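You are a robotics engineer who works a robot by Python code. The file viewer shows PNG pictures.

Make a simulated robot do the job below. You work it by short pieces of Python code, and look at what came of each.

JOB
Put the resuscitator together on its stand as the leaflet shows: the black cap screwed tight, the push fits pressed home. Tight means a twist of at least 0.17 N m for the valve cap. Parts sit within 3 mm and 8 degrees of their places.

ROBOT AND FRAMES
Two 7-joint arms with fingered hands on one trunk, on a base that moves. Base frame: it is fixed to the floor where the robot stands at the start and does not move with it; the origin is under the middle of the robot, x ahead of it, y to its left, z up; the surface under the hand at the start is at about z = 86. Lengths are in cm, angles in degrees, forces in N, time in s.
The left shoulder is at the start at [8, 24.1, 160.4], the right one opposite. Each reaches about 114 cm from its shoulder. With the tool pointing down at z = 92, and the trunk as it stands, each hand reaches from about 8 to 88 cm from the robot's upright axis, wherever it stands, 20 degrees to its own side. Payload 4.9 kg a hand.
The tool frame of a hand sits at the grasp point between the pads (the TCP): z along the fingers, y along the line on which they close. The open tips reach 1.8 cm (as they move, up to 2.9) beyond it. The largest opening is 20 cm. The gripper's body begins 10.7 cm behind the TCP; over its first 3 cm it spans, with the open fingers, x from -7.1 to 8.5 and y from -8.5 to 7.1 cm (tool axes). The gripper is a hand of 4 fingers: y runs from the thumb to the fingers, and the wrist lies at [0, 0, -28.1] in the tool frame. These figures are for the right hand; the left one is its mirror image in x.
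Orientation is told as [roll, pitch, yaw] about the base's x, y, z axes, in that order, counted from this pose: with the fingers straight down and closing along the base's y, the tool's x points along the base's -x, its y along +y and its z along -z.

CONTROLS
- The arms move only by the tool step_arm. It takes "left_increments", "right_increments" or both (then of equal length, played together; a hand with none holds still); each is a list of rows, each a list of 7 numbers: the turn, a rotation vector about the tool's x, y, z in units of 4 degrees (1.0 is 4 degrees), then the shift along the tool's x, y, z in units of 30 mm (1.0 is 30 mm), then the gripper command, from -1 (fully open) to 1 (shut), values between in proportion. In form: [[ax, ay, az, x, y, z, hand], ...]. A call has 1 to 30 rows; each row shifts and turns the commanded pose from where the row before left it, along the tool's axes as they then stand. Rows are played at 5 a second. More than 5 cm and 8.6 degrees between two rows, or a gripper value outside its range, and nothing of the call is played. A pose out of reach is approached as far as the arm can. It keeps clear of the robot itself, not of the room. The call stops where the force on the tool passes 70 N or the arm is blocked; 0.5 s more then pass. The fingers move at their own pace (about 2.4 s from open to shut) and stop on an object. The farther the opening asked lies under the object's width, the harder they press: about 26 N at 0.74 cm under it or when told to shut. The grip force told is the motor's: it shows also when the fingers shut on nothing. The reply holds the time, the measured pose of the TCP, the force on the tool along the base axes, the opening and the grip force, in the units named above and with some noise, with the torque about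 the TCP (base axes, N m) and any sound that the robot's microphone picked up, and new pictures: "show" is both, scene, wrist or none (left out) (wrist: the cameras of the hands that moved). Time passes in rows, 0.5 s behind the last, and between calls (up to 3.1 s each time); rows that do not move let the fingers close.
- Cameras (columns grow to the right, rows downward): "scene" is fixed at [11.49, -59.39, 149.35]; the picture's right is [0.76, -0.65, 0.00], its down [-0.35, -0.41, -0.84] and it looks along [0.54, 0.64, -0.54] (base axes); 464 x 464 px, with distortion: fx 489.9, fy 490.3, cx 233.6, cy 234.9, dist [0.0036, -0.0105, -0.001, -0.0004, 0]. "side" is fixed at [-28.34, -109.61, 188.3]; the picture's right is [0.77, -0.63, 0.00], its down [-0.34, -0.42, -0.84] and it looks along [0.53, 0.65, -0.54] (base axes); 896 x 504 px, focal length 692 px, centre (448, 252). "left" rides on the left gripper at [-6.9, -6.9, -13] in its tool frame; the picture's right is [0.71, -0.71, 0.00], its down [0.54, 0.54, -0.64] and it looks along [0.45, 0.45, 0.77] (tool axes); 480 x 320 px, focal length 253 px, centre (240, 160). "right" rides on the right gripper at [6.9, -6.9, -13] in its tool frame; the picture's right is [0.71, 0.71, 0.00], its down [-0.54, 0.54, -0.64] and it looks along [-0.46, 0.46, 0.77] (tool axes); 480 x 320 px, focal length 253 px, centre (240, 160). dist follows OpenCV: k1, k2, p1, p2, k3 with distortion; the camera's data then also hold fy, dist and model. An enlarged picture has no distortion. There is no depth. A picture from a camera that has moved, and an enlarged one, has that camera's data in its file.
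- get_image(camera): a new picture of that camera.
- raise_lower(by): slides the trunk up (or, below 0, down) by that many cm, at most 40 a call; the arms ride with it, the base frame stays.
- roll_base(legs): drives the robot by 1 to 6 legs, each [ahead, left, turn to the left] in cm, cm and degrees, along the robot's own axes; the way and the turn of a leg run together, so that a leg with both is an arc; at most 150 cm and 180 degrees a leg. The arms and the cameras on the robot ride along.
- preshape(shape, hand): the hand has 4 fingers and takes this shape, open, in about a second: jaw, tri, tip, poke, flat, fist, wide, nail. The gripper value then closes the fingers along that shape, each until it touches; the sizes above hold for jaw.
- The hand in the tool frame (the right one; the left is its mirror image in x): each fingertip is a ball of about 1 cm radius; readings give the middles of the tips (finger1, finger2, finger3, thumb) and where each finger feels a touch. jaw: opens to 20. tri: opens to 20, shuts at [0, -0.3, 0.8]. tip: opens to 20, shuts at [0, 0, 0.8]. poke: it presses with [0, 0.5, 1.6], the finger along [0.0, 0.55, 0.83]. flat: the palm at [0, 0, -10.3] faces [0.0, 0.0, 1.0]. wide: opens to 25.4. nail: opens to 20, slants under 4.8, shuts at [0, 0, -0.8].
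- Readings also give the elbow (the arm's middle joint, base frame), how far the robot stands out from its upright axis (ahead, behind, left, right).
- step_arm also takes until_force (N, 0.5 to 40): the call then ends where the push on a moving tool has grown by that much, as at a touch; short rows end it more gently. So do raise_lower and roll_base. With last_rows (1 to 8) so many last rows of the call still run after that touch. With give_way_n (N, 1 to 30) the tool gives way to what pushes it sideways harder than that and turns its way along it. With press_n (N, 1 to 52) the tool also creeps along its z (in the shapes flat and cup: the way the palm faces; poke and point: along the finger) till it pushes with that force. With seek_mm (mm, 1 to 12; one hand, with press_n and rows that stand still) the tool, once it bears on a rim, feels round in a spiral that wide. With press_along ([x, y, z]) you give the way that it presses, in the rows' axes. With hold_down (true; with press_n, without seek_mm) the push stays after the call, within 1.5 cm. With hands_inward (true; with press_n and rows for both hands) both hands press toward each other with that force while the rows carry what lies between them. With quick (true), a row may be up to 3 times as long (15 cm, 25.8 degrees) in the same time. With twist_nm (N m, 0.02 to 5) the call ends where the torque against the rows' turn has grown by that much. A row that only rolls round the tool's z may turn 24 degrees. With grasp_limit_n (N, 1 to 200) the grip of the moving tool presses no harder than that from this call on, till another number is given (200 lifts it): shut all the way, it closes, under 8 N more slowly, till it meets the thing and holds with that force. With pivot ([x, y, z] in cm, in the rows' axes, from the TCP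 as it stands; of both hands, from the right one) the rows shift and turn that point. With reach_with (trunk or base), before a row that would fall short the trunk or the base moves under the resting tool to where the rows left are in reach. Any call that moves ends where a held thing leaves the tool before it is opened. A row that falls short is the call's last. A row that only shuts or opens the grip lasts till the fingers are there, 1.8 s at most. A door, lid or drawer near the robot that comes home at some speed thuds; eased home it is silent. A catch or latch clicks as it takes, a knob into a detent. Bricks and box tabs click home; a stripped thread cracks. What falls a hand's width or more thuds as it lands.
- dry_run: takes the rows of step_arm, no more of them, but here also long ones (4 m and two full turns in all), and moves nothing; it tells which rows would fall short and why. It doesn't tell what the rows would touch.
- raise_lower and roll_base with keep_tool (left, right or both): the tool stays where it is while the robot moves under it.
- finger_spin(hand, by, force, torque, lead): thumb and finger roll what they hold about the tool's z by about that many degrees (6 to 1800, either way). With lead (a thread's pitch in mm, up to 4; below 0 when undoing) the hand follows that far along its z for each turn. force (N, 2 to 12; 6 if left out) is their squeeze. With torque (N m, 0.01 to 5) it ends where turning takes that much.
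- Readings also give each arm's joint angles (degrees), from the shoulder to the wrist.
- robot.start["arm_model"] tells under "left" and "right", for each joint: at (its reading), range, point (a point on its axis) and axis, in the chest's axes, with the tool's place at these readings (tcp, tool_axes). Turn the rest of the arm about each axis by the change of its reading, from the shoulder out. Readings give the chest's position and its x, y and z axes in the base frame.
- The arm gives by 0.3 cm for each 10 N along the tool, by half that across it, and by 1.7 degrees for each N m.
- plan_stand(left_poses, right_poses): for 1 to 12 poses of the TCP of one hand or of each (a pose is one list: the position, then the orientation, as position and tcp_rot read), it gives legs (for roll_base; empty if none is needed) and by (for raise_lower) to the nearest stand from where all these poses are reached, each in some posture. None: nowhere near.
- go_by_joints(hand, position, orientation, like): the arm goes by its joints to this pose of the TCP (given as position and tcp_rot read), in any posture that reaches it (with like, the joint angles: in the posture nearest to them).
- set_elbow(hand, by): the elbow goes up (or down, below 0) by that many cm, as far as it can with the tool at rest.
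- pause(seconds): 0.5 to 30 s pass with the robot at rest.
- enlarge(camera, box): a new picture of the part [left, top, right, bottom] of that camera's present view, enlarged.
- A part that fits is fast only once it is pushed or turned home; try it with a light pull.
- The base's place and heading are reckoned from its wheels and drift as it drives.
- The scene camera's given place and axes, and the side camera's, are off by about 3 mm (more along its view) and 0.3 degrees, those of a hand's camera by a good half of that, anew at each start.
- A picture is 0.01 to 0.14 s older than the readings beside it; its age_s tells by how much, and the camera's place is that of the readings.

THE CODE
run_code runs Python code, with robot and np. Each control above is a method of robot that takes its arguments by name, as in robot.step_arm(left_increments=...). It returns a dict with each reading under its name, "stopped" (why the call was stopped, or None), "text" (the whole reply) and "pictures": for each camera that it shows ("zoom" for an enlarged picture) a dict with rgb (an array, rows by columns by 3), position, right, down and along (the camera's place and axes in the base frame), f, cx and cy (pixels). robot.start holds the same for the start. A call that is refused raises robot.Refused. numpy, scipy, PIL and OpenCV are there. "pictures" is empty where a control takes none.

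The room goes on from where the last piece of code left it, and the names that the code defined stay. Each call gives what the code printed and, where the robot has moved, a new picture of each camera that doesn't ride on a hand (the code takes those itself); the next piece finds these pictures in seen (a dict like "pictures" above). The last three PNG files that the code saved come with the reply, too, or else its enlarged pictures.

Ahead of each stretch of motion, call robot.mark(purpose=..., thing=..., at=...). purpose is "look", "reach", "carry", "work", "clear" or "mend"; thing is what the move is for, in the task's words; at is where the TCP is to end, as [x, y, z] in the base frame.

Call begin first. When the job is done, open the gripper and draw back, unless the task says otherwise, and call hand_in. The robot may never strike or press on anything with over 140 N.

Request:
begin()

```text
The code runs in /workdir/runs/start0.
time: 0.0
left_position: [77.96, 25.24, 113.42]
left_tcp_rot: [0.1, 0.1, -0.1]
left_force: [0.0, 0.2, 0.0]
left_wrist_torque: [0.0, 0.0, 0.03]
left_gripper_width: 20.0
left_grasp_force: 0.1
left_shape: jaw
left_fingertips: [[-10.9, 0.03, 0.79], [0.01, 10.98, 0.8], [11.03, -0.03, 0.75], [-0.02, -11.05, 0.84]]
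left_joint angles: [-4.6, 37.6, 9.0, 78.9, -6.0, -115.8, 84.7]
left_elbow: [38.54, 22.27, 127.47]
right_position: [65.58, -32.26, 116.24]
right_tcp_rot: [0.0, 0.1, 0.0]
right_force: [0.6, 0.2, -0.1]
right_wrist_torque: [-0.01, -0.02, 0.0]
right_gripper_width: 19.99
right_grasp_force: 0.1
right_shape: jaw
right_fingertips: [[10.95, -0.05, 0.84], [-0.06, 10.9, 0.77], [-10.9, 0.01, 0.76], [-0.04, -11.03, 0.87]]
right_joint angles: [58.5, 79.7, -101.4, 104.1, 76.9, -81.6, -42.4]
right_elbow: [34.47, -59.57, 151.55]
trunk travel left (down, up): [-62.2, 21.8]
robot x, y, heading: [-0.02, -0.23, 0.1]
stands out: [90.0, 30.0, 37.4, 67.6]
chest position: [0.78, -0.27, 160.43]
chest axes: [[1.0, 0.0, -0.005], [0.0, 1.0, 0.0013], [0.005, -0.0013, 1.0]]
at 0 s; pictures: scene, side
```

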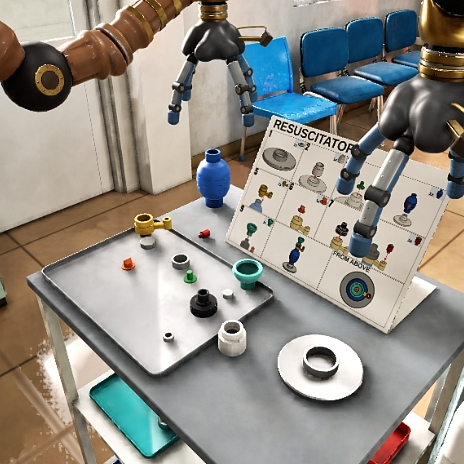

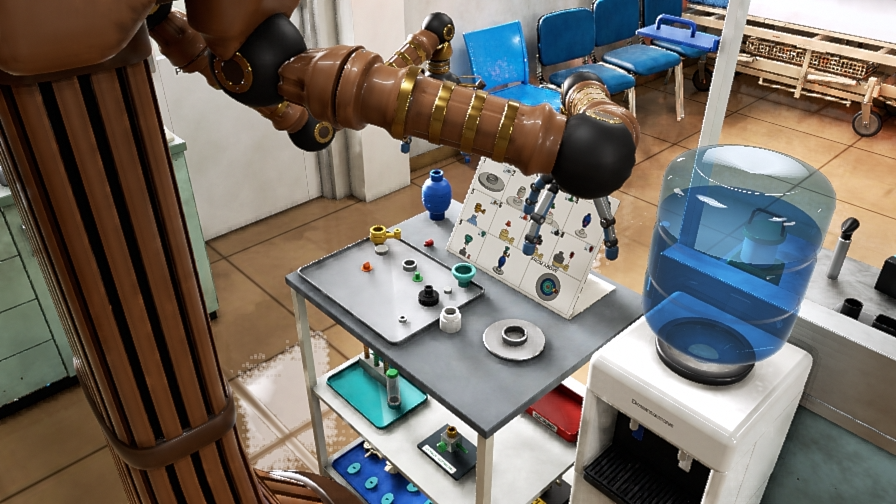

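```python
import numpy as np, cv2
from PIL import Image
print(robot.start.keys())
def save(p,name,scale=1):
    im=Image.fromarray(np.asarray(p['rgb']).astype(np.uint8))
    if scale!=1: im=im.resize((int(im.width*scale),int(im.height*scale)),Image.LANCZOS)
    im.save(name)
r=robot.enlarge(camera='scene',box=[220,105,464,349]); print(r['text']); z1=r['pictures']['zoom']; print({k:v for k,v in z1.items() if k!='rgb'}, z1['rgb'].shape)
save(z1,'a.png')
r=robot.enlarge(camera='scene',box=[90,190,290,390]); z2=r['pictures']['zoom']; save(z2,'b.png')
r=robot.get_image(camera='right'); print(r['text']); save(r['pictures']['right'],'c.png',2)
```

```text
dict_keys(['stopped', 'text', 'time', 'left_position', 'left_tcp_rot', 'left_force', 'left_wrist_torque', 'left_gripper_width', 'left_grasp_force', 'left_shape', 'left_fingertips', 'left_joint angles', 'left_elbow', 'right_position', 'right_tcp_rot', 'right_force', 'right_wrist_torque', 'right_gripper_width', 'right_grasp_force', 'right_shape', 'right_fingertips', 'right_joint angles', 'right_elbow', 'trunk travel left (down, up)', 'robot x, y, heading', 'stands out', 'chest position', 'chest axes', 'pictures', 'arm_model'])
1.90 times; it has an f, cx and cy of its own
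{'position': array([ 11.49, -59.39, 149.35]), 'right': array([ 0.7621, -0.6474,  0.    ]), 'down': array([-0.3503, -0.4123, -0.841 ]), 'along': array([ 0.5445,  0.641 , -0.541 ]), 'f': 930.7, 'cx': 25.8, 'cy': 246.6, 'age_s': 0.048} (464, 464, 3)
taken
at 0 s; pictures: a.png, b.png, c.png
```

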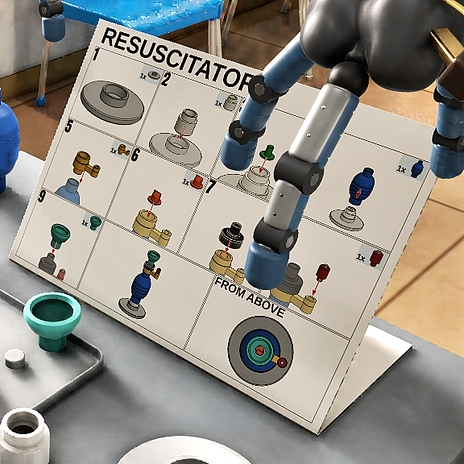

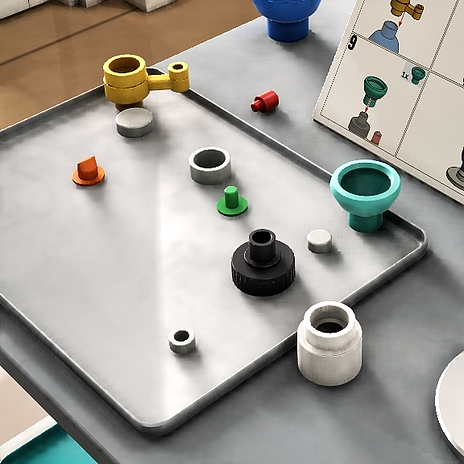

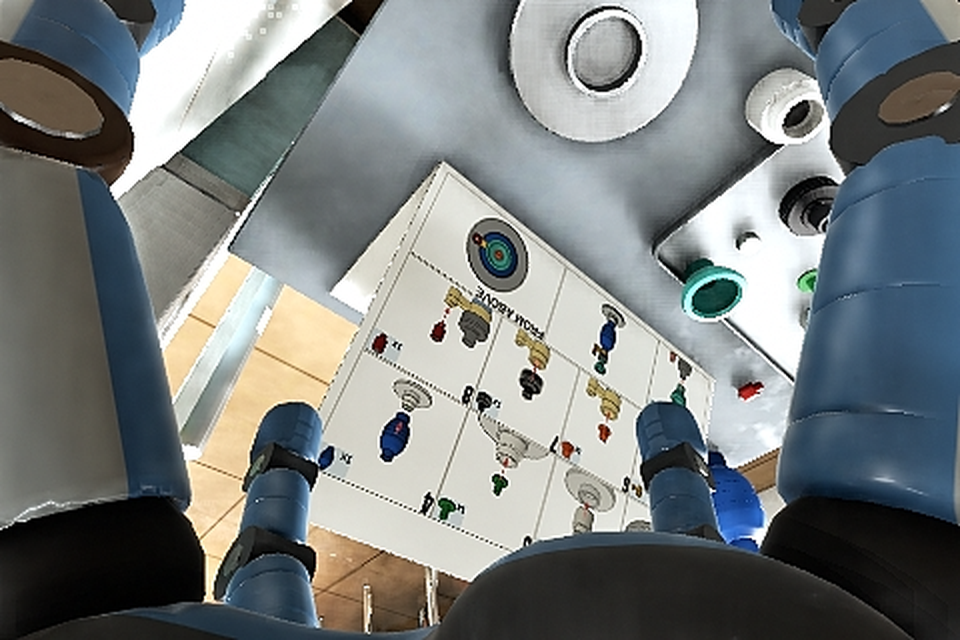

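```python
def zoom(cam,box):
    return robot.enlarge(camera=cam,box=[int(b) for b in box])['pictures']['zoom']
def tile(ps,name,cols=2,size=None,rot=0):
    ims=[np.asarray(p['rgb'] if isinstance(p,dict) else p).astype(np.uint8) for p in ps]
    if rot: ims=[np.rot90(i,rot) for i in ims]
    h=max(i.shape[0] for i in ims); w=max(i.shape[1] for i in ims)
    rows=(len(ims)+cols-1)//cols
    out=np.zeros((rows*h,cols*w,3),np.uint8)
    for k,i in enumerate(ims):
        r,c=divmod(k,cols); out[r*h:r*h+i.shape[0],c*w:c*w+i.shape[1]]=i
    im=Image.fromarray(out)
    if size: im=im.resize((int(im.width*size),int(im.height*size)),Image.LANCZOS)
    im.save(name)
ps=[zoom('scene',b) for b in ([255,135,332,212],[230,170,307,247],[280,190,357,267],[222,205,299,282],[265,222,342,299],[320,245,397,322])]
tile(ps,'a.png',3)
ps=[zoom('scene',b) for b in ([320,160,397,237],[375,170,452,247],[360,215,437,292],[315,200,392,277])]
tile(ps,'b.png',2)
ps=[zoom('right',b) for b in ([190,100,310,180],[220,160,340,240],[150,170,270,250],[230,200,350,280])]
tile(ps,'c.png',2,1.5,rot=2)
```

```text
at 0 s; pictures: a.png, b.png, c.png
```

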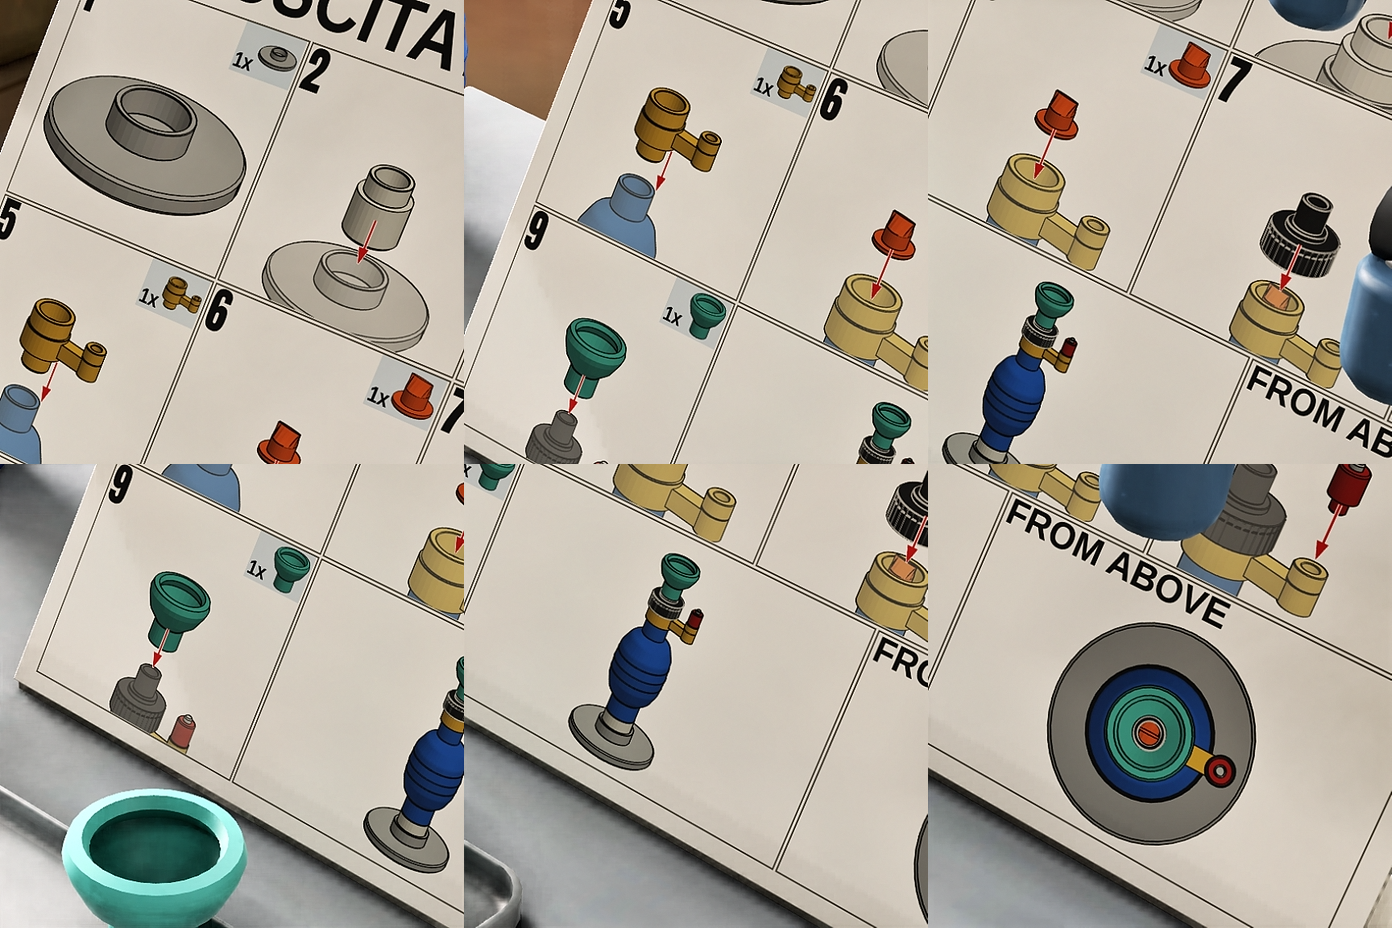

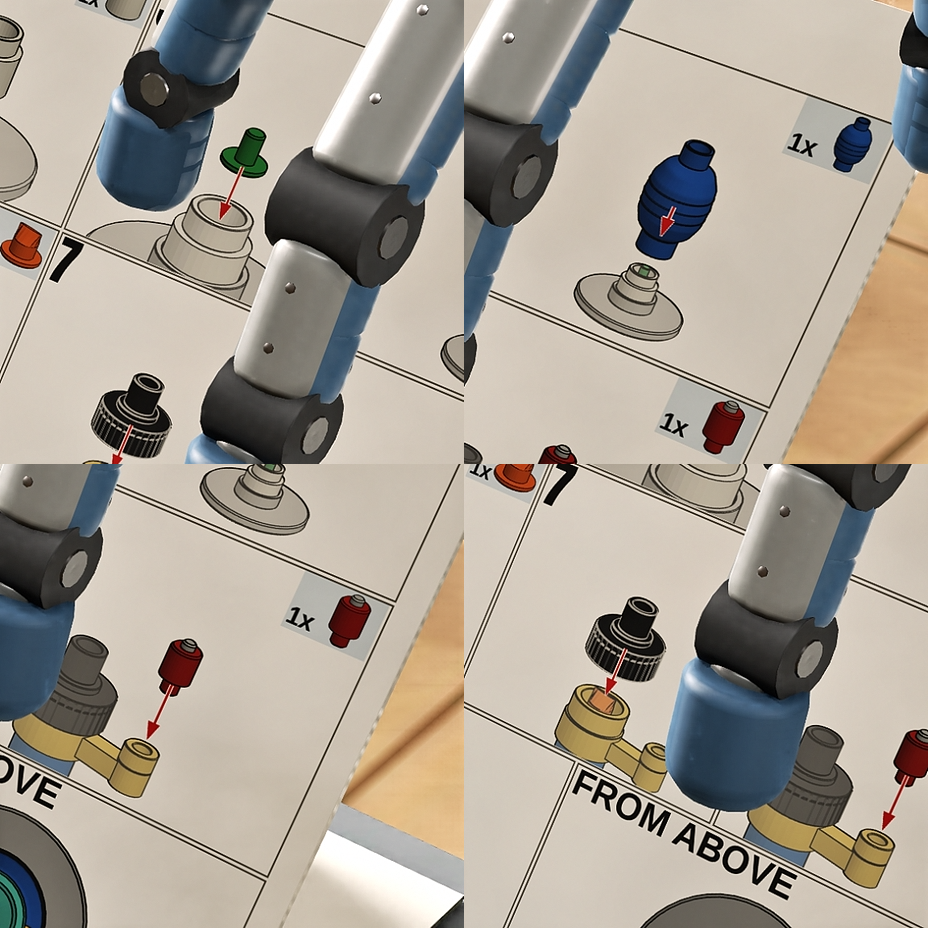

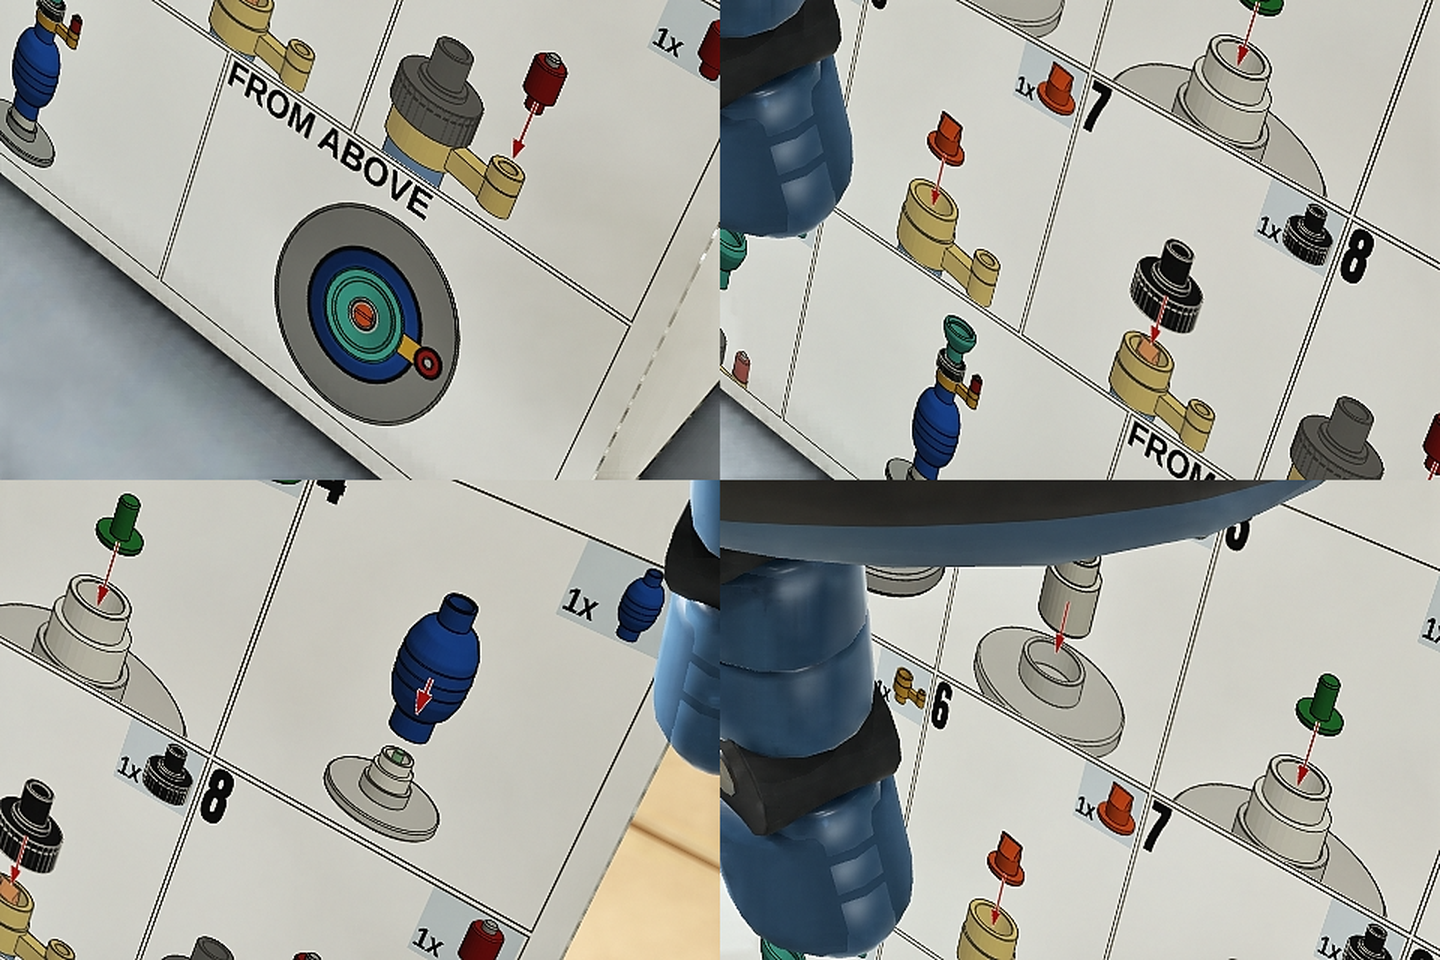

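```python
Z={}
def zc(cam,u,v,w=77,h=None):
    if cam=='scene': h=w
    elif cam=='side': h=h or w*504/896
    else: h=h or w*2/3
    return zoom(cam,[round(u-w/2),round(v-h/2),round(u-w/2)+round(w),round(v-h/2)+round(h)])
pts={'stand':(320,366,100),'white':(232,338,60),'black':(203,303,60),'green':(191,276,60),'teal':(248,273,60),'yellow':(152,226,60),'orange':(128,264,60),'red':(205,234,60),'blue':(213,178,77)}
for k,(u,v,w) in pts.items():
    Z['scene',k]=zc('scene',u,v,w)
    print(k,{a:b for a,b in Z['scene',k].items() if a in('f','cx','cy')})
tile([Z['scene',k] for k in ['stand','white','black','green']],'a.png',2)
tile([Z['scene',k] for k in ['teal','yellow','orange','red']],'b.png',2)
r=robot.get_image(camera='left'); save(r['pictures']['left'],'c.png',2)
```

```text
stand {'f': 2269.7, 'cx': -168.9, 'cy': -375.6}
white {'f': 3785.0, 'cx': 244.1, 'cy': -564.6}
black {'f': 3785.0, 'cx': 468.3, 'cy': -293.8}
green {'f': 3790.1, 'cx': 561.6, 'cy': -85.8}
teal {'f': 3790.1, 'cx': 120.3, 'cy': -62.5}
yellow {'f': 3790.1, 'cx': 863.0, 'cy': 300.6}
orange {'f': 3790.1, 'cx': 1048.7, 'cy': 6.8}
red {'f': 3790.1, 'cx': 453.2, 'cy': 238.8}
blue {'f': 2951.9, 'cx': 358.9, 'cy': 571.2}
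at 0 s; pictures: a.png, b.png, c.png
```

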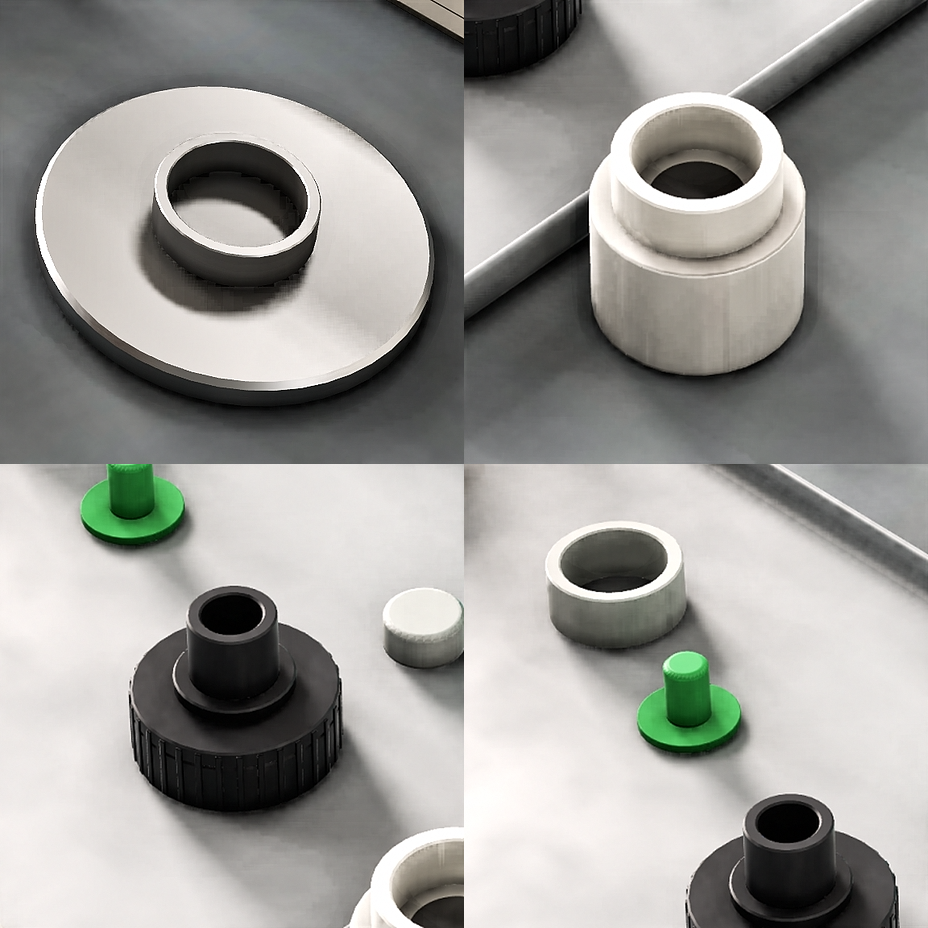

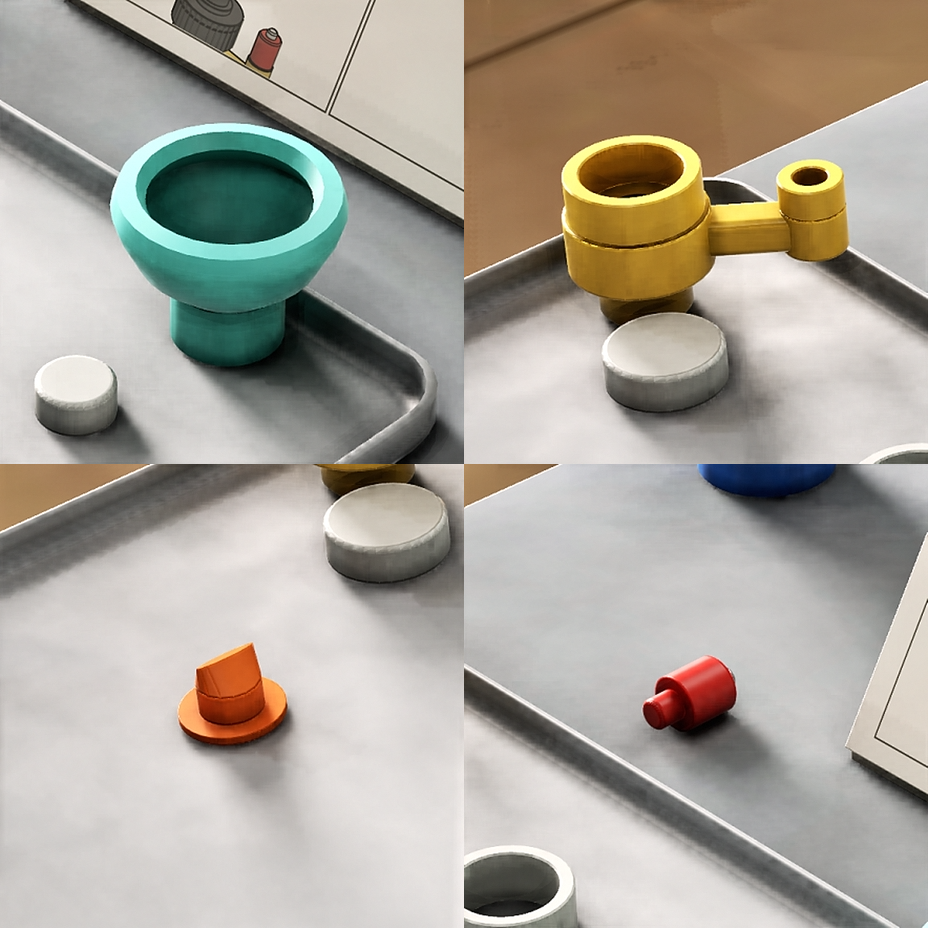

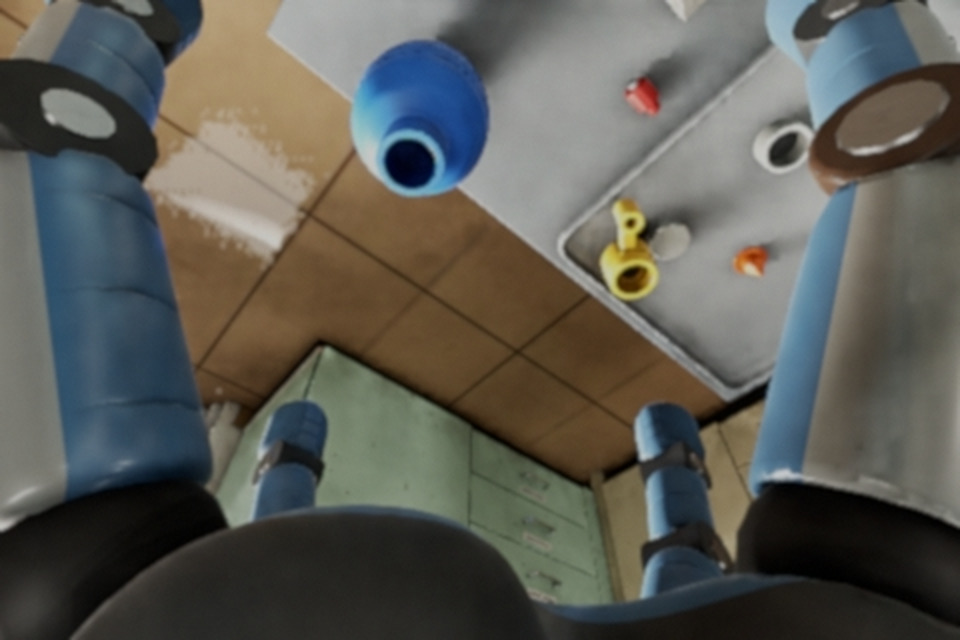

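```python
def proj(p,X):
    X=np.atleast_2d(np.asarray(X,float))-np.asarray(p['position'])
    x=X@np.asarray(p['right']); y=X@np.asarray(p['down']); z=X@np.asarray(p['along'])
    return np.stack([p['cx']+p['f']*x/z,p['cy']+p.get('fy',p['f'])*y/z],1)
def ray(p,u,v):
    d=np.asarray(p['right'])*(u-p['cx'])/p['f']+np.asarray(p['down'])*(v-p['cy'])/p.get('fy',p['f'])+np.asarray(p['along'])
    return np.asarray(p['position'],float),d/np.linalg.norm(d)
def onz(p,u,v,z):
    o,d=ray(p,u,v); return o+d*(z-o[2])/d[2]
def tri(obs):
    A=np.zeros((3,3));b=np.zeros(3);rs=[ray(*o) for o in obs]
    for o,d in rs:
        M=np.eye(3)-np.outer(d,d);A+=M;b+=M@o
    X=np.linalg.solve(A,b)
    return X,[float(np.linalg.norm((np.eye(3)-np.outer(d,d))@(X-o))) for o,d in rs]
P0={c:robot.get_image(camera=c)['pictures'][c] for c in ['scene','side','left','right']}
for c in P0: print(c,{a:b for a,b in P0[c].items() if a!='rgb'})
sp={'stand':(514,338),'white':(450,320),'black':(428,296),'green':(417,277),'teal':(463,274),'yellow':(384,238),'orange':(367,266),'red':(429,243),'blue':(436,195)}
for k,(u,v) in sp.items():
    Z['side',k]=zc('side',u,v,150)
tile([Z['side',k]['rgb'][:,196:700] for k in ['stand','white','green','yellow','red','blue']],'a.png',3)
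Z['right','stand']=zc('right',302,40,120); Z['right','white']=zc('right',392,53,80); Z['right','teal']=zc('right',356,143,80);Z['right','red']=zc('right',375,195,80)
tile([Z['right',k] for k in ['stand','white','teal','red']],'b.png',2)
Z['left','blue']=zc('left',210,60,150); Z['left','yellow']=zc('left',318,125,100); Z['left','red']=zc('left',322,48,80);Z['left','orange']=zc('left',376,130,80)
tile([Z['left',k] for k in ['blue','yellow','red','orange']]+[Z['scene','blue']],'c.png',2)
```

```text
scene {'position': array([ 11.49, -59.39, 149.35]), 'right': array([ 0.7621, -0.6474,  0.    ]), 'down': array([-0.3503, -0.4123, -0.841 ]), 'along': array([ 0.5445,  0.641 , -0.541 ]), 'f': 489.9, 'cx': 233.6, 'cy': 234.9, 'fy': 490.3, 'dist': array([ 0.0036, -0.0105, -0.001 , -0.0004,  0.    ]), 'model': 'radial', 'age_s': 0.048}
side {'position': array([ -28.34, -109.61,  188.3 ]), 'right': array([ 0.7744, -0.6327,  0.    ]), 'down': array([-0.3447, -0.4219, -0.8385]), 'along': array([ 0.5305,  0.6494, -0.5448]), 'f': 692.4, 'cx': 448.0, 'cy': 252.0, 'age_s': 0.041}
left {'position': array([ 84.78,  18.47, 126.31]), 'right': array([-7.078e-01, -7.065e-01,  7.000e-04]), 'down': array([-0.5399,  0.5416,  0.6443]), 'along': array([-0.4556,  0.4556, -0.7647]), 'f': 253.3, 'cx': 240.0, 'cy': 160.0, 'age_s': 0.04}
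right {'position': array([ 58.76, -39.19, 129.12]), 'right': array([-0.707 ,  0.7072,  0.0011]), 'down': array([0.5421, 0.541 , 0.6429]), 'along': array([ 0.454 ,  0.4551, -0.7659]), 'f': 253.3, 'cx': 240.0, 'cy': 160.0, 'age_s': 0.045}
at 0 s; pictures: a.png, b.png, c.png
```

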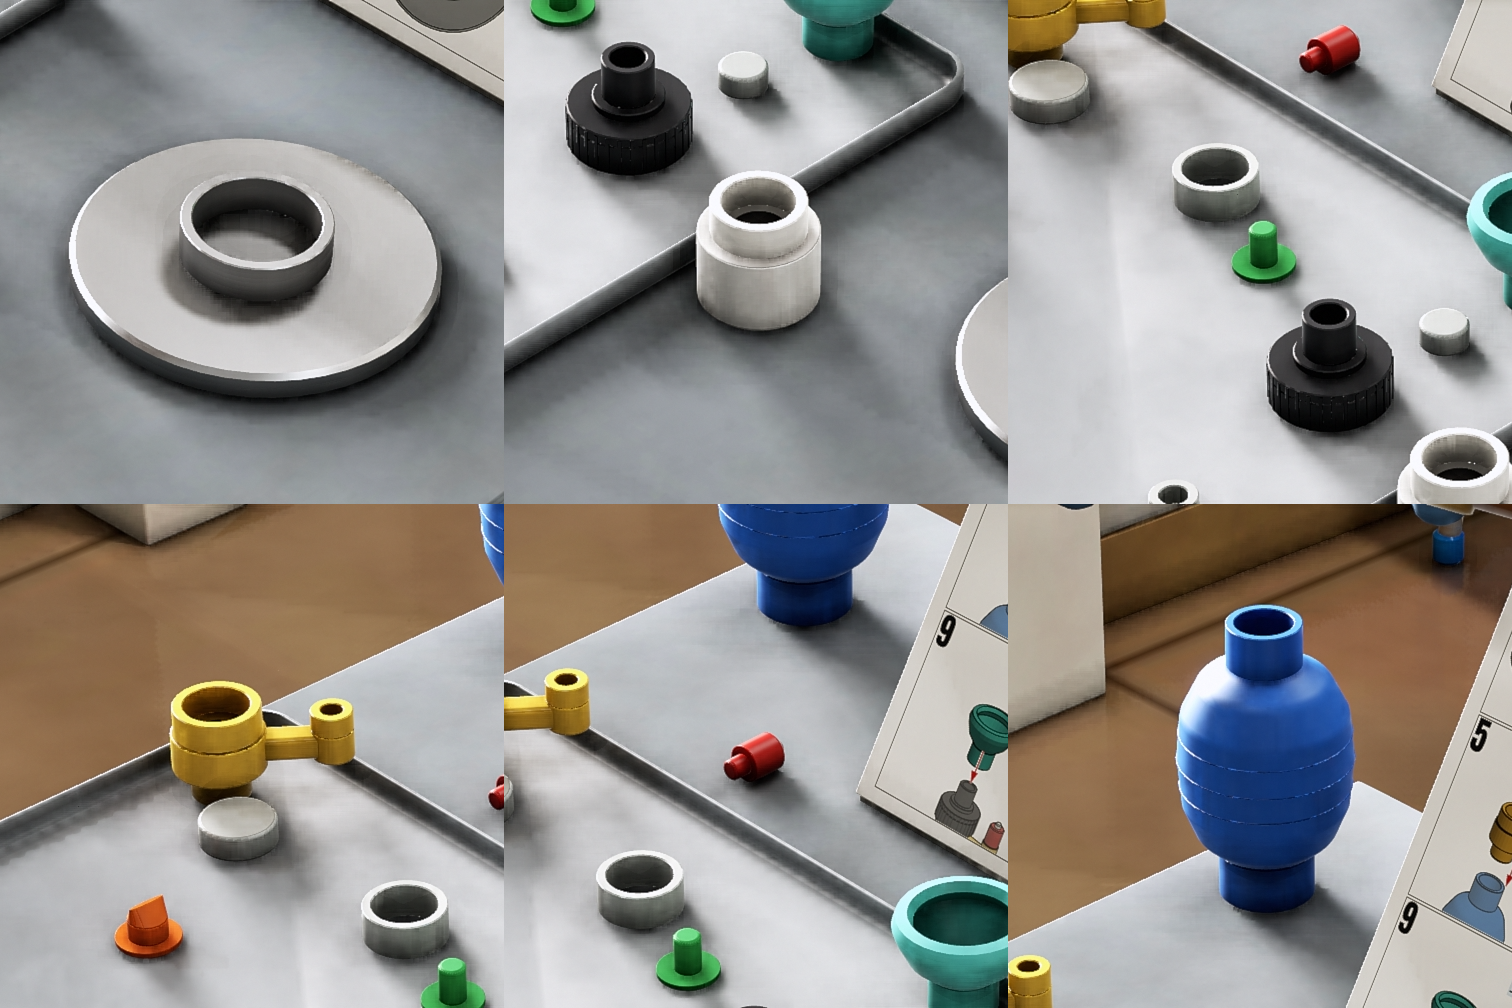

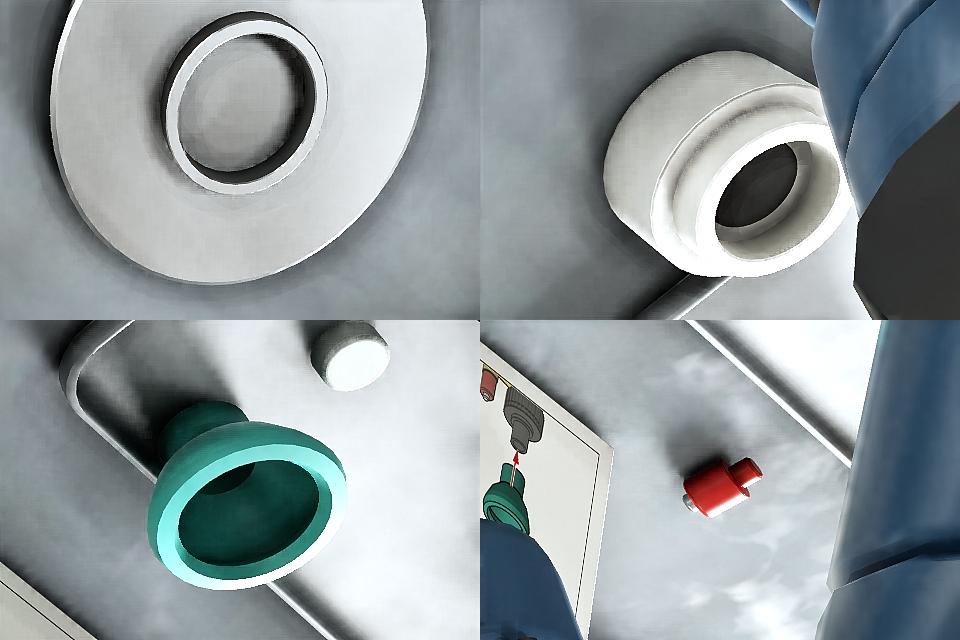

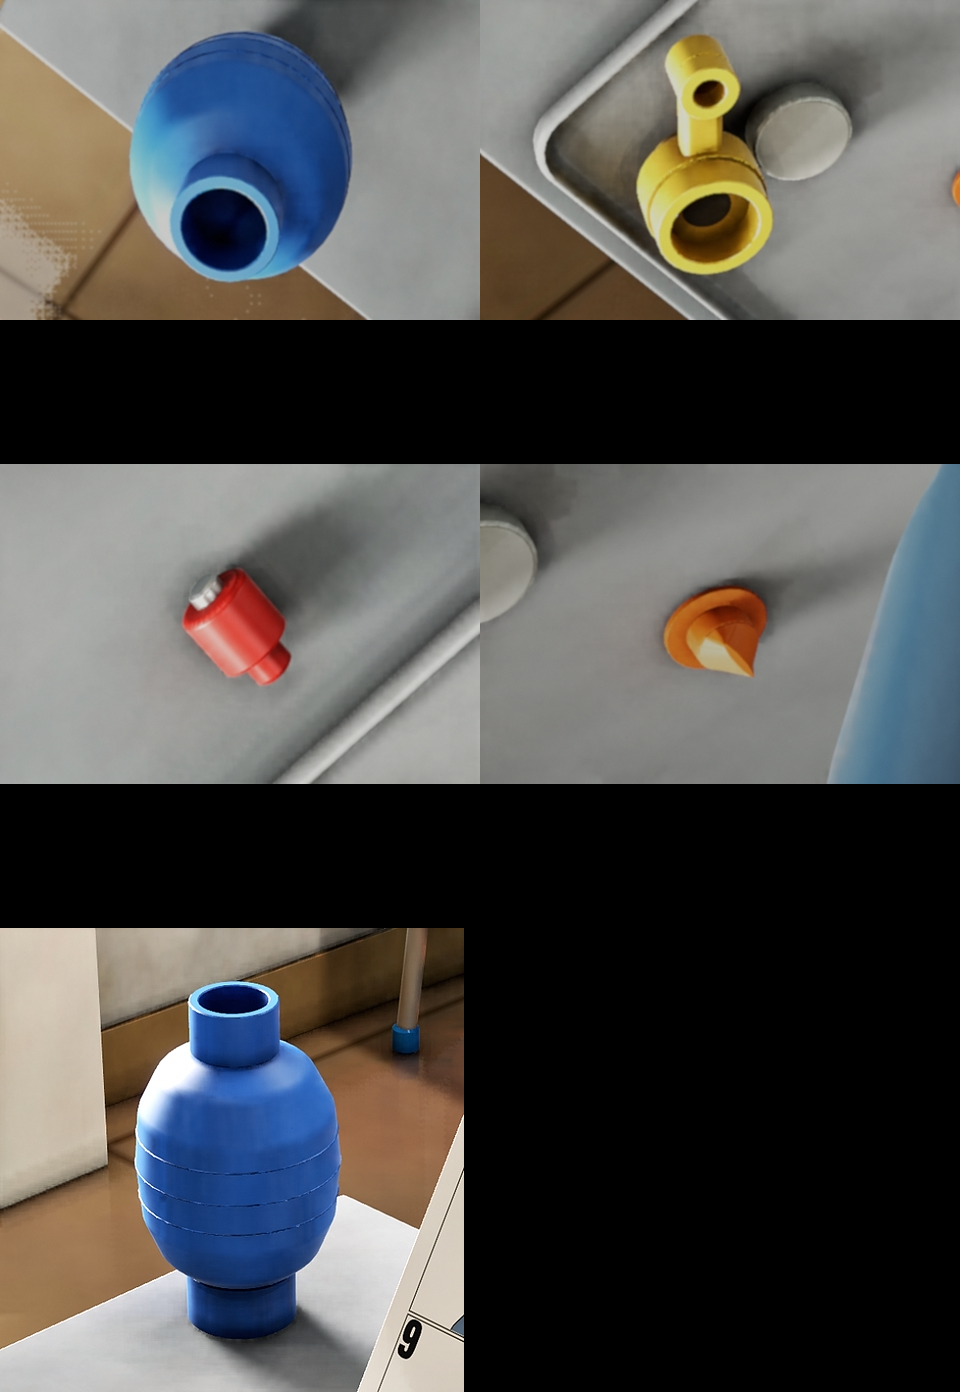

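```python
obs={
'stand':[(Z['scene','stand'],237,194),(Z['side','stand'],257+196,220),(Z['right','stand'],247,107)],
'white':[(Z['scene','white'],233,152),(Z['side','white'],254+196,200),(Z['right','white'],296,200)],
'teal':[(Z['scene','teal'],230,187),(Z['right','teal'],249,194)],
'yellow':[(Z['scene','yellow'],168,171),(Z['side','yellow'],217+196,704-504),(Z['left','yellow'],235,229)],
'yport':[(Z['scene','yellow'],346,176),(Z['side','yellow'],332+196,710-504),(Z['left','yellow'],229,93)],
'blue':[(Z['scene','blue'],233,71),(Z['side','blue'],1264-1008+196,622-504),(Z['left','blue'],224,229)],
'redtip':[(Z['scene','red'],654-464,714-464),(Z['side','red'],733-504+196,768-504),(Z['right','red'],756-480,466-320),(Z['left','red'],277,672-464)],
'black':[(Z['scene','black'],232,148),(Z['side','white'],628-504+196,57)],
'green':[(Z['scene','green'],222,200),(Z['side','green'],1263-1008+196,229)],
'orangeA':[(Z['scene','orange'],252,643-464),(Z['side','yellow'],163+196,895-504),(Z['left','orange'],722-480,646-464)],
'orangeB':[(Z['scene','orange'],197,670-464),(Z['side','yellow'],131+196,911-504),(Z['left','orange'],752-480,676-464)],
}
for k,o in obs.items():
    X,e=tri(o); print(k,X.round(2),np.round(e,2))
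```

```text
stand [ 58.44 -26.5   89.68] [0.5  0.28 0.23]
white [ 50.85 -13.24  91.32] [0.53 0.2  0.33]
teal [63.5 -2.9 91.9] [0.6 0.6]
yellow [58.24 26.79 91.81] [0.45 0.5  0.06]
yport [62.55 23.96 91.22] [0.47 0.54 0.08]
blue [ 79.84  28.39 101.45] [0.52 0.52 0.03]
redtip [66.93 17.65 87.47] [0.58 0.52 0.6  0.36]
black [55.93  1.73 87.29] [0.37 0.37]
green [57.54  8.4  87.49] [0.43 0.43]
orangeA [49.92 19.15 88.91] [0.39 0.55 0.16]
orangeB [48.18 19.03 88.87] [0.42 0.55 0.13]
at 0 s; pictures: none, as the robot has not moved
```

```python
from scipy import ndimage as ndi
from scipy.optimize import least_squares
from scipy.spatial.transform import Rotation as Rot
def circ(c,r,n=72,axis=None,a0=0,a1=360):
    t=np.radians(np.linspace(a0,a1,n,endpoint=False))
    if axis is None: e1,e2=np.array([1.,0,0]),np.array([0,1.,0])
    else:
        axis=np.asarray(axis,float)/np.linalg.norm(axis); e1=np.cross([0,1,0.01],axis); e1/=np.linalg.norm(e1); e2=np.cross(axis,e1)
    return np.asarray(c,float)+r*(np.outer(np.cos(t),e1)+np.outer(np.sin(t),e2))
def edgefit(p,c,r,w=(6,3,2),a0=0,a1=360,fixr=False,mask=None,n=120):
    """fit horizontal circle at fixed z to the edges of picture p"""
    im=ndi.gaussian_filter(np.asarray(p['rgb']).astype(float),(0.8,0.8,0))
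    c=np.array(c,float)
    for ww in w:
        uv=proj(p,circ(c,r,n,None,a0,a1)); uv2=proj(p,circ(c,r,n,None,a0+0.5,a1+0.5))
        t=uv2-uv; t/=np.linalg.norm(t,axis=1)[:,None]; nn=np.stack([t[:,1],-t[:,0]],1)
        s=np.arange(-ww-1,ww+1.01,0.25)
        pts=uv[:,None,:]+s[None,:,None]*nn[:,None,:]
        prof=np.stack([ndi.map_coordinates(im[...,k],[pts[...,1]-0.5,pts[...,0]-0.5],order=1,mode='nearest') for k in range(3)],-1)
        g=np.linalg.norm(prof[:,4:]-prof[:,:-4],axis=-1); ss=s[2:-2]
        j=g.argmax(1); e=uv+ss[j][:,None]*nn; wt=np.minimum(g.max(1)/20,1)
        ok=(e[:,0]>2)&(e[:,1]>2)&(e[:,0]<im.shape[1]-2)&(e[:,1]<im.shape[0]-2)
        if mask is not None: ok&=mask(e)
        wt=wt*ok
        def res(x):
            u=proj(p,circ([x[0],x[1],c[2]],r if fixr else x[2],n,None,a0,a1)); return ((u-e)*nn).sum(1)*wt
        o=least_squares(res,[c[0],c[1],r],loss='cauchy',f_scale=0.6)
        c[:2]=o.x[:2]; r=r if fixr else o.x[2]
    return c,r,float(np.median(np.abs(o.fun[wt>0])))
def over(p,circs,pts=(),s=1):
    im=np.ascontiguousarray(np.asarray(p['rgb']).astype(np.uint8))
    if s!=1: im=cv2.resize(im,None,fx=s,fy=s,interpolation=cv2.INTER_CUBIC)
    for cc in circs:
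        uv=proj(p,circ(cc[0],cc[1],48,cc[2] if len(cc)>2 else None))*s-0.5
        for u,v in uv: cv2.circle(im,(int(round(u*8)),int(round(v*8))),8,(255,0,255),-1,cv2.LINE_AA,3)
    for X in pts:
        u,v=proj(p,X)[0]*s-0.5; cv2.drawMarker(im,(int(round(u)),int(round(v))),(255,0,0),cv2.MARKER_CROSS,9,1)
    return im
# inner rims (z guess, radius guess)
G={'stand':(89.7,2.5),'white':(91.3,1.42),'yellow':(91.8,1.6),'yport':(91.2,0.55),'blue':(101.45,1.42)}
fits={};ims=[]
for k,(z,r) in G.items():
    for (p,u,v),cam in zip(obs[k],['scene','side','right' if k in('stand','white') else 'left']):
        c,rr,e=edgefit(p,onz(p,u,v,z),r,w=(5,3,2))
        fits[k,cam]=(p,c,rr); print(k,cam,c.round(2),round(rr,3),round(e,2))
        im=over(p,[(c,rr)],[c]); uu,vv=proj(p,c)[0].astype(int)
        im=np.pad(im,((120,120),(120,120),(0,0)))[vv:vv+240,uu:uu+240]; ims.append(im)
tile(ims,'a.png',6)
```

```text
stand scene [ 58.54 -25.93  89.7 ] 2.445 0.25
stand side [ 58.4  -26.86  89.7 ] 2.412 0.23
stand right [ 58.56 -26.63  89.7 ] 2.408 0.5
white scene [ 50.94 -12.58  91.3 ] 1.443 0.24
white side [ 50.86 -13.54  91.3 ] 1.425 0.24
white right [ 50.91 -13.58  91.3 ] 1.411 0.23
yellow scene [58.31 27.61 91.8 ] 1.578 0.46
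yellow side [58.1  26.01 91.8 ] 1.529 0.24
yellow left [58.24 26.87 91.8 ] 1.494 0.24
yport scene [62.65 24.72 91.2 ] 0.534 0.26
yport side [62.43 23.18 91.2 ] 0.51 0.24
yport left [62.47 24.06 91.2 ] 0.498 0.25
blue scene [ 80.13  29.31 101.45] 1.438 0.26
blue side [ 79.53  27.47 101.45] 1.407 0.25
blue left [ 79.82  28.47 101.45] 1.36 0.24
at 0 s; pictures: a.png
```

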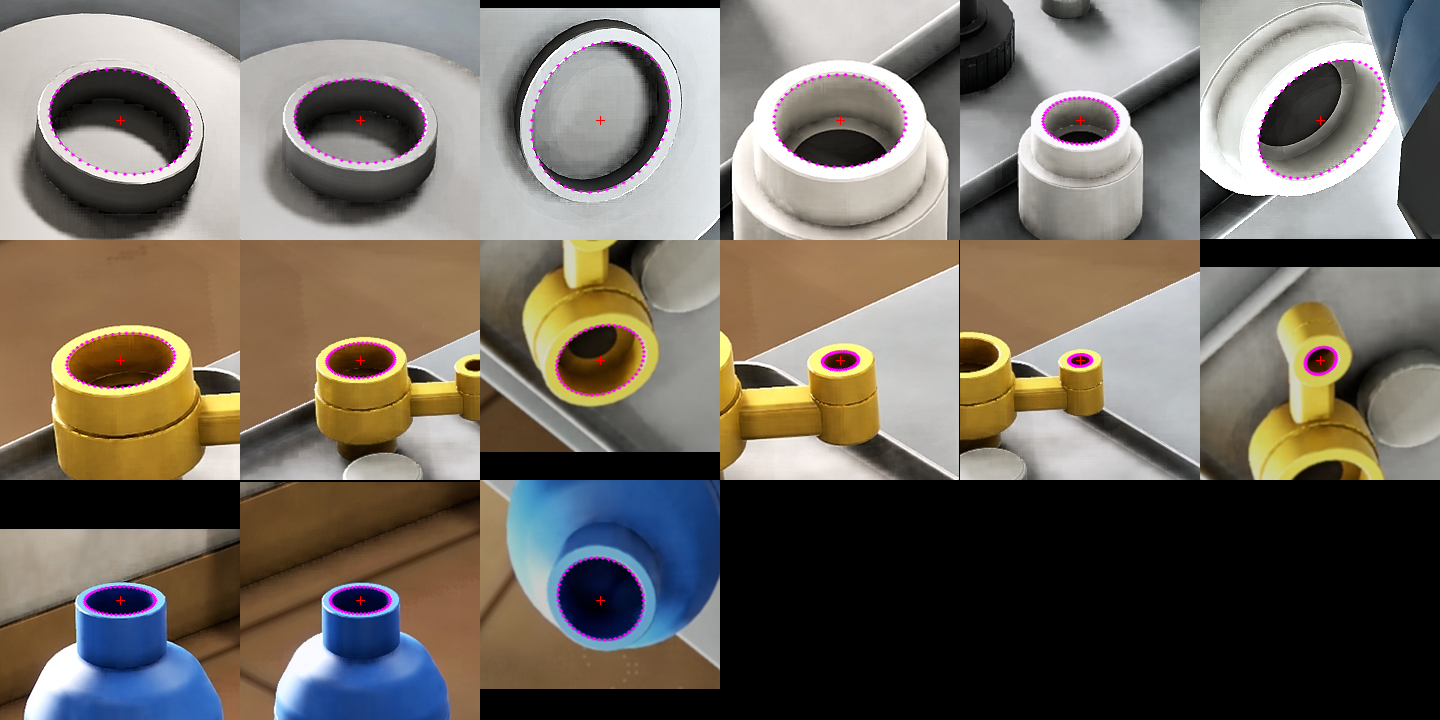

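```python
def zat(cam,X,w):
    p=robot.get_image(camera=cam)['pictures'][cam]
    u,v=proj(p,X)[0]
    H,W=p['rgb'].shape[:2]; h=w*H/W
    u=np.clip(u,w/2,W-w/2-1); v=np.clip(v,h/2,H-h/2-1)
    return zc(cam,u,v,w)
def crop(im,uv,h=120):
    uu,vv=np.round(uv).astype(int); uu=np.clip(uu,0,im.shape[1]); vv=np.clip(vv,0,im.shape[0])
    return np.pad(im,((h,h),(h,h),(0,0)))[vv:vv+2*h,uu:uu+2*h]
ims=[]
def addfit(k,cam,p,u,v,z,r,w=(6,3,2),**kw):
    c,rr,e=edgefit(p,onz(p,u,v,z),r,w=w,**kw); fits[k,cam]=(p,c,rr); print(k,cam,c.round(2),round(rr,3),round(e,2))
    ims.append(crop(over(p,[(c,rr)],[c]),proj(p,c)[0]))
addfit('ring','scene',Z['scene','green'],614-464,562-464,88,1.45)
addfit('ring','side',Z['side','green'],1215-1008+196,167,88,1.45)
Z['left','ring']=zc('left',392,73,80)
addfit('teal','scene',Z['scene','teal'],230,197,91.5,2.15,w=(8,3,2))
addfit('teal','right',Z['right','teal'],249,192,91.5,2.15,w=(8,3,2))
Z['side','teal']=zc('side',463,274,150)
addfit('black','scene',Z['scene','black'],232,148,90.5,0.62)
addfit('black','side',Z['side','white'],628-504+196,57,90.5,0.62,w=(4,2))
tile(ims,'a.png',6)
tile([Z['left','ring'],Z['side','teal']['rgb'][:,196:700],zc('right',405,115,80)],'b.png',3)
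```

```text
ring scene [58.42 13.54 88.  ] 1.495 0.24
ring side [58.34 12.26 88.  ] 1.465 0.25
teal scene [63.88 -2.02 91.5 ] 2.122 0.51
teal right [63.55 -3.35 91.5 ] 2.092 0.27
black scene [53.42 -1.12 90.5 ] 0.787 0.5
black side [53.39 -2.15 90.5 ] 0.754 0.26
at 0 s; pictures: a.png, b.png
```

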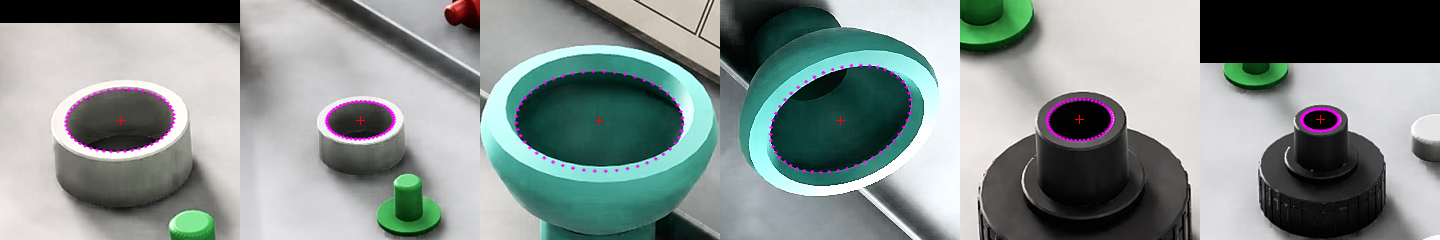

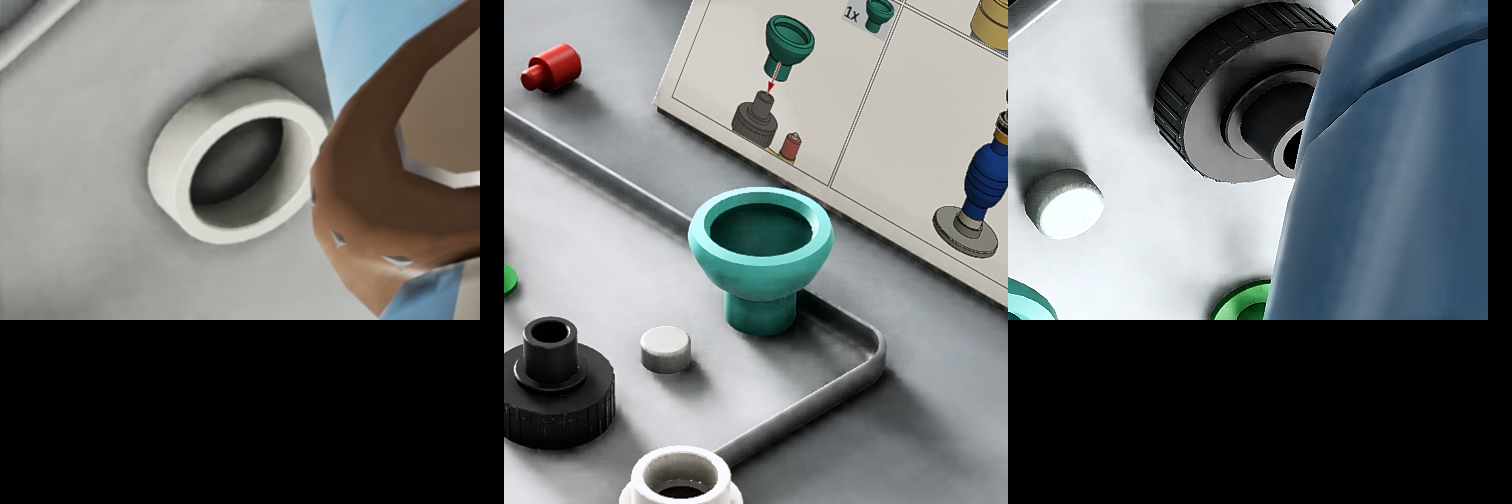

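```python
ims=[]
addfit('ring','left',Z['left','ring'],252,171,88,1.45)
for k in [('teal','scene'),('teal','right')]: fits.pop(k)
CAMS=['scene','side','left','right']
def corr(p,e):
    q=dict(p); B=np.stack([p['right'],p['down'],p['along']],1).astype(float)
    q['position']=np.asarray(p['position'])+B@e[:3]
    B2=B@Rot.from_rotvec(np.radians(e[3:6])).as_matrix()
    q['right'],q['down'],q['along']=B2.T
    return q
OB=[(k,cam,p,proj(p,c)[0],rr/((c-p['position'])@p['along'])) for (k,cam),(p,c,rr) in fits.items()]
for k in ['redtip','orangeA','orangeB']:
    cams={'redtip':['scene','side','right',None],'orangeA':['scene','side','left'],'orangeB':['scene','side','left']}[k]
    for (p,u,v),cam in zip(obs[k],cams):
        if cam: OB.append((k,cam,p,np.array([u,v],float),None))
def bundle(OB,extra=None):
    keys=sorted({o[0] for o in OB})
    X0=[]
    for k in keys:
        oo=[o for o in OB if o[0]==k]; X,_=tri([(o[2],*o[3]) for o in oo]); rr=[o[4]*((X-o[2]['position'])@o[2]['along']) for o in oo if o[4]]
        X0+=list(X)+[np.mean(rr) if rr else 0]
    sig={'scene':[.3,.3,.5,.3,.3,.3],'side':[.3,.3,.5,.3,.3,.3],'left':[.17,.17,.25,.17,.17,.17],'right':[.17,.17,.25,.17,.17,.17]}
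    def res(x):
        E={c:x[6*i:6*i+6] for i,c in enumerate(CAMS)}; Xs={k:x[24+4*i:28+4*i] for i,k in enumerate(keys)}
        r=[E[c]/sig[c] for c in CAMS]
        for k,cam,p,uv,ar in OB:
            q=corr(p,E[cam]); d=(Xs[k][:3]-q['position'])@q['along']
            r.append((proj(q,Xs[k][:3])[0]-uv)*d/p['f']/(0.03 if ar else 0.08))
            r.append([(ar*d-Xs[k][3])/0.03 if ar else Xs[k][3]])
        if extra: r.append(extra(E,Xs))
        return np.concatenate(r)
    o=least_squares(res,np.r_[np.zeros(24),X0],loss='soft_l1')
    x=o.x; cov=np.linalg.pinv(o.jac.T@o.jac); sd=np.sqrt(np.diag(cov))
    E={c:x[6*i:6*i+6] for i,c in enumerate(CAMS)}; Xs={k:x[24+4*i:28+4*i] for i,k in enumerate(keys)}
    for c in CAMS: print(c,E[c].round(2))
    for i,k in enumerate(keys): print(k,Xs[k].round(2),sd[24+4*i:27+4*i].round(2))
    print('cost',o.cost,len(o.fun),np.abs(o.fun).max())
    return E,Xs
E,Xs=bundle(OB)
tile(ims,'a.png',6)
```

```text
ring left [57.3  12.41 88.  ] 1.466 0.22
scene [ 0.    0.18  0.17 -0.42  0.06  0.08]
side [-0.08 -0.05 -0.24 -0.12 -0.14  0.1 ]
left [ 0.01 -0.08 -0.29  0.11  0.06 -0.19]
right [ 0.11  0.03  0.04 -0.05  0.08  0.03]
black [52.7  -2.2  90.49  0.77] [0.38 0.5  0.53]
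blue [ 79.81  28.68 100.55   1.42] [0.19 0.24 0.29]
orangeA [49.54 18.95 88.42 -0.  ] [0.22 0.24 0.29]
orangeB [47.8  18.82 88.39 -0.  ] [0.22 0.24 0.29]
redtip [66.62 17.35 87.22  0.  ] [0.32 0.49 0.46]
ring [57.55 12.11 88.05  1.47] [0.2  0.22 0.28]
stand [ 58.49 -26.16  88.81   2.45] [0.21 0.2  0.33]
white [ 50.7  -12.95  90.67   1.44] [0.21 0.23 0.32]
yellow [57.9  26.77 91.19  1.54] [0.21 0.23 0.28]
yport [62.24 23.91 90.58  0.52] [0.2  0.23 0.28]
cost 5.662622374661951 111 1.3924232933593386
at 0 s; pictures: a.png
```

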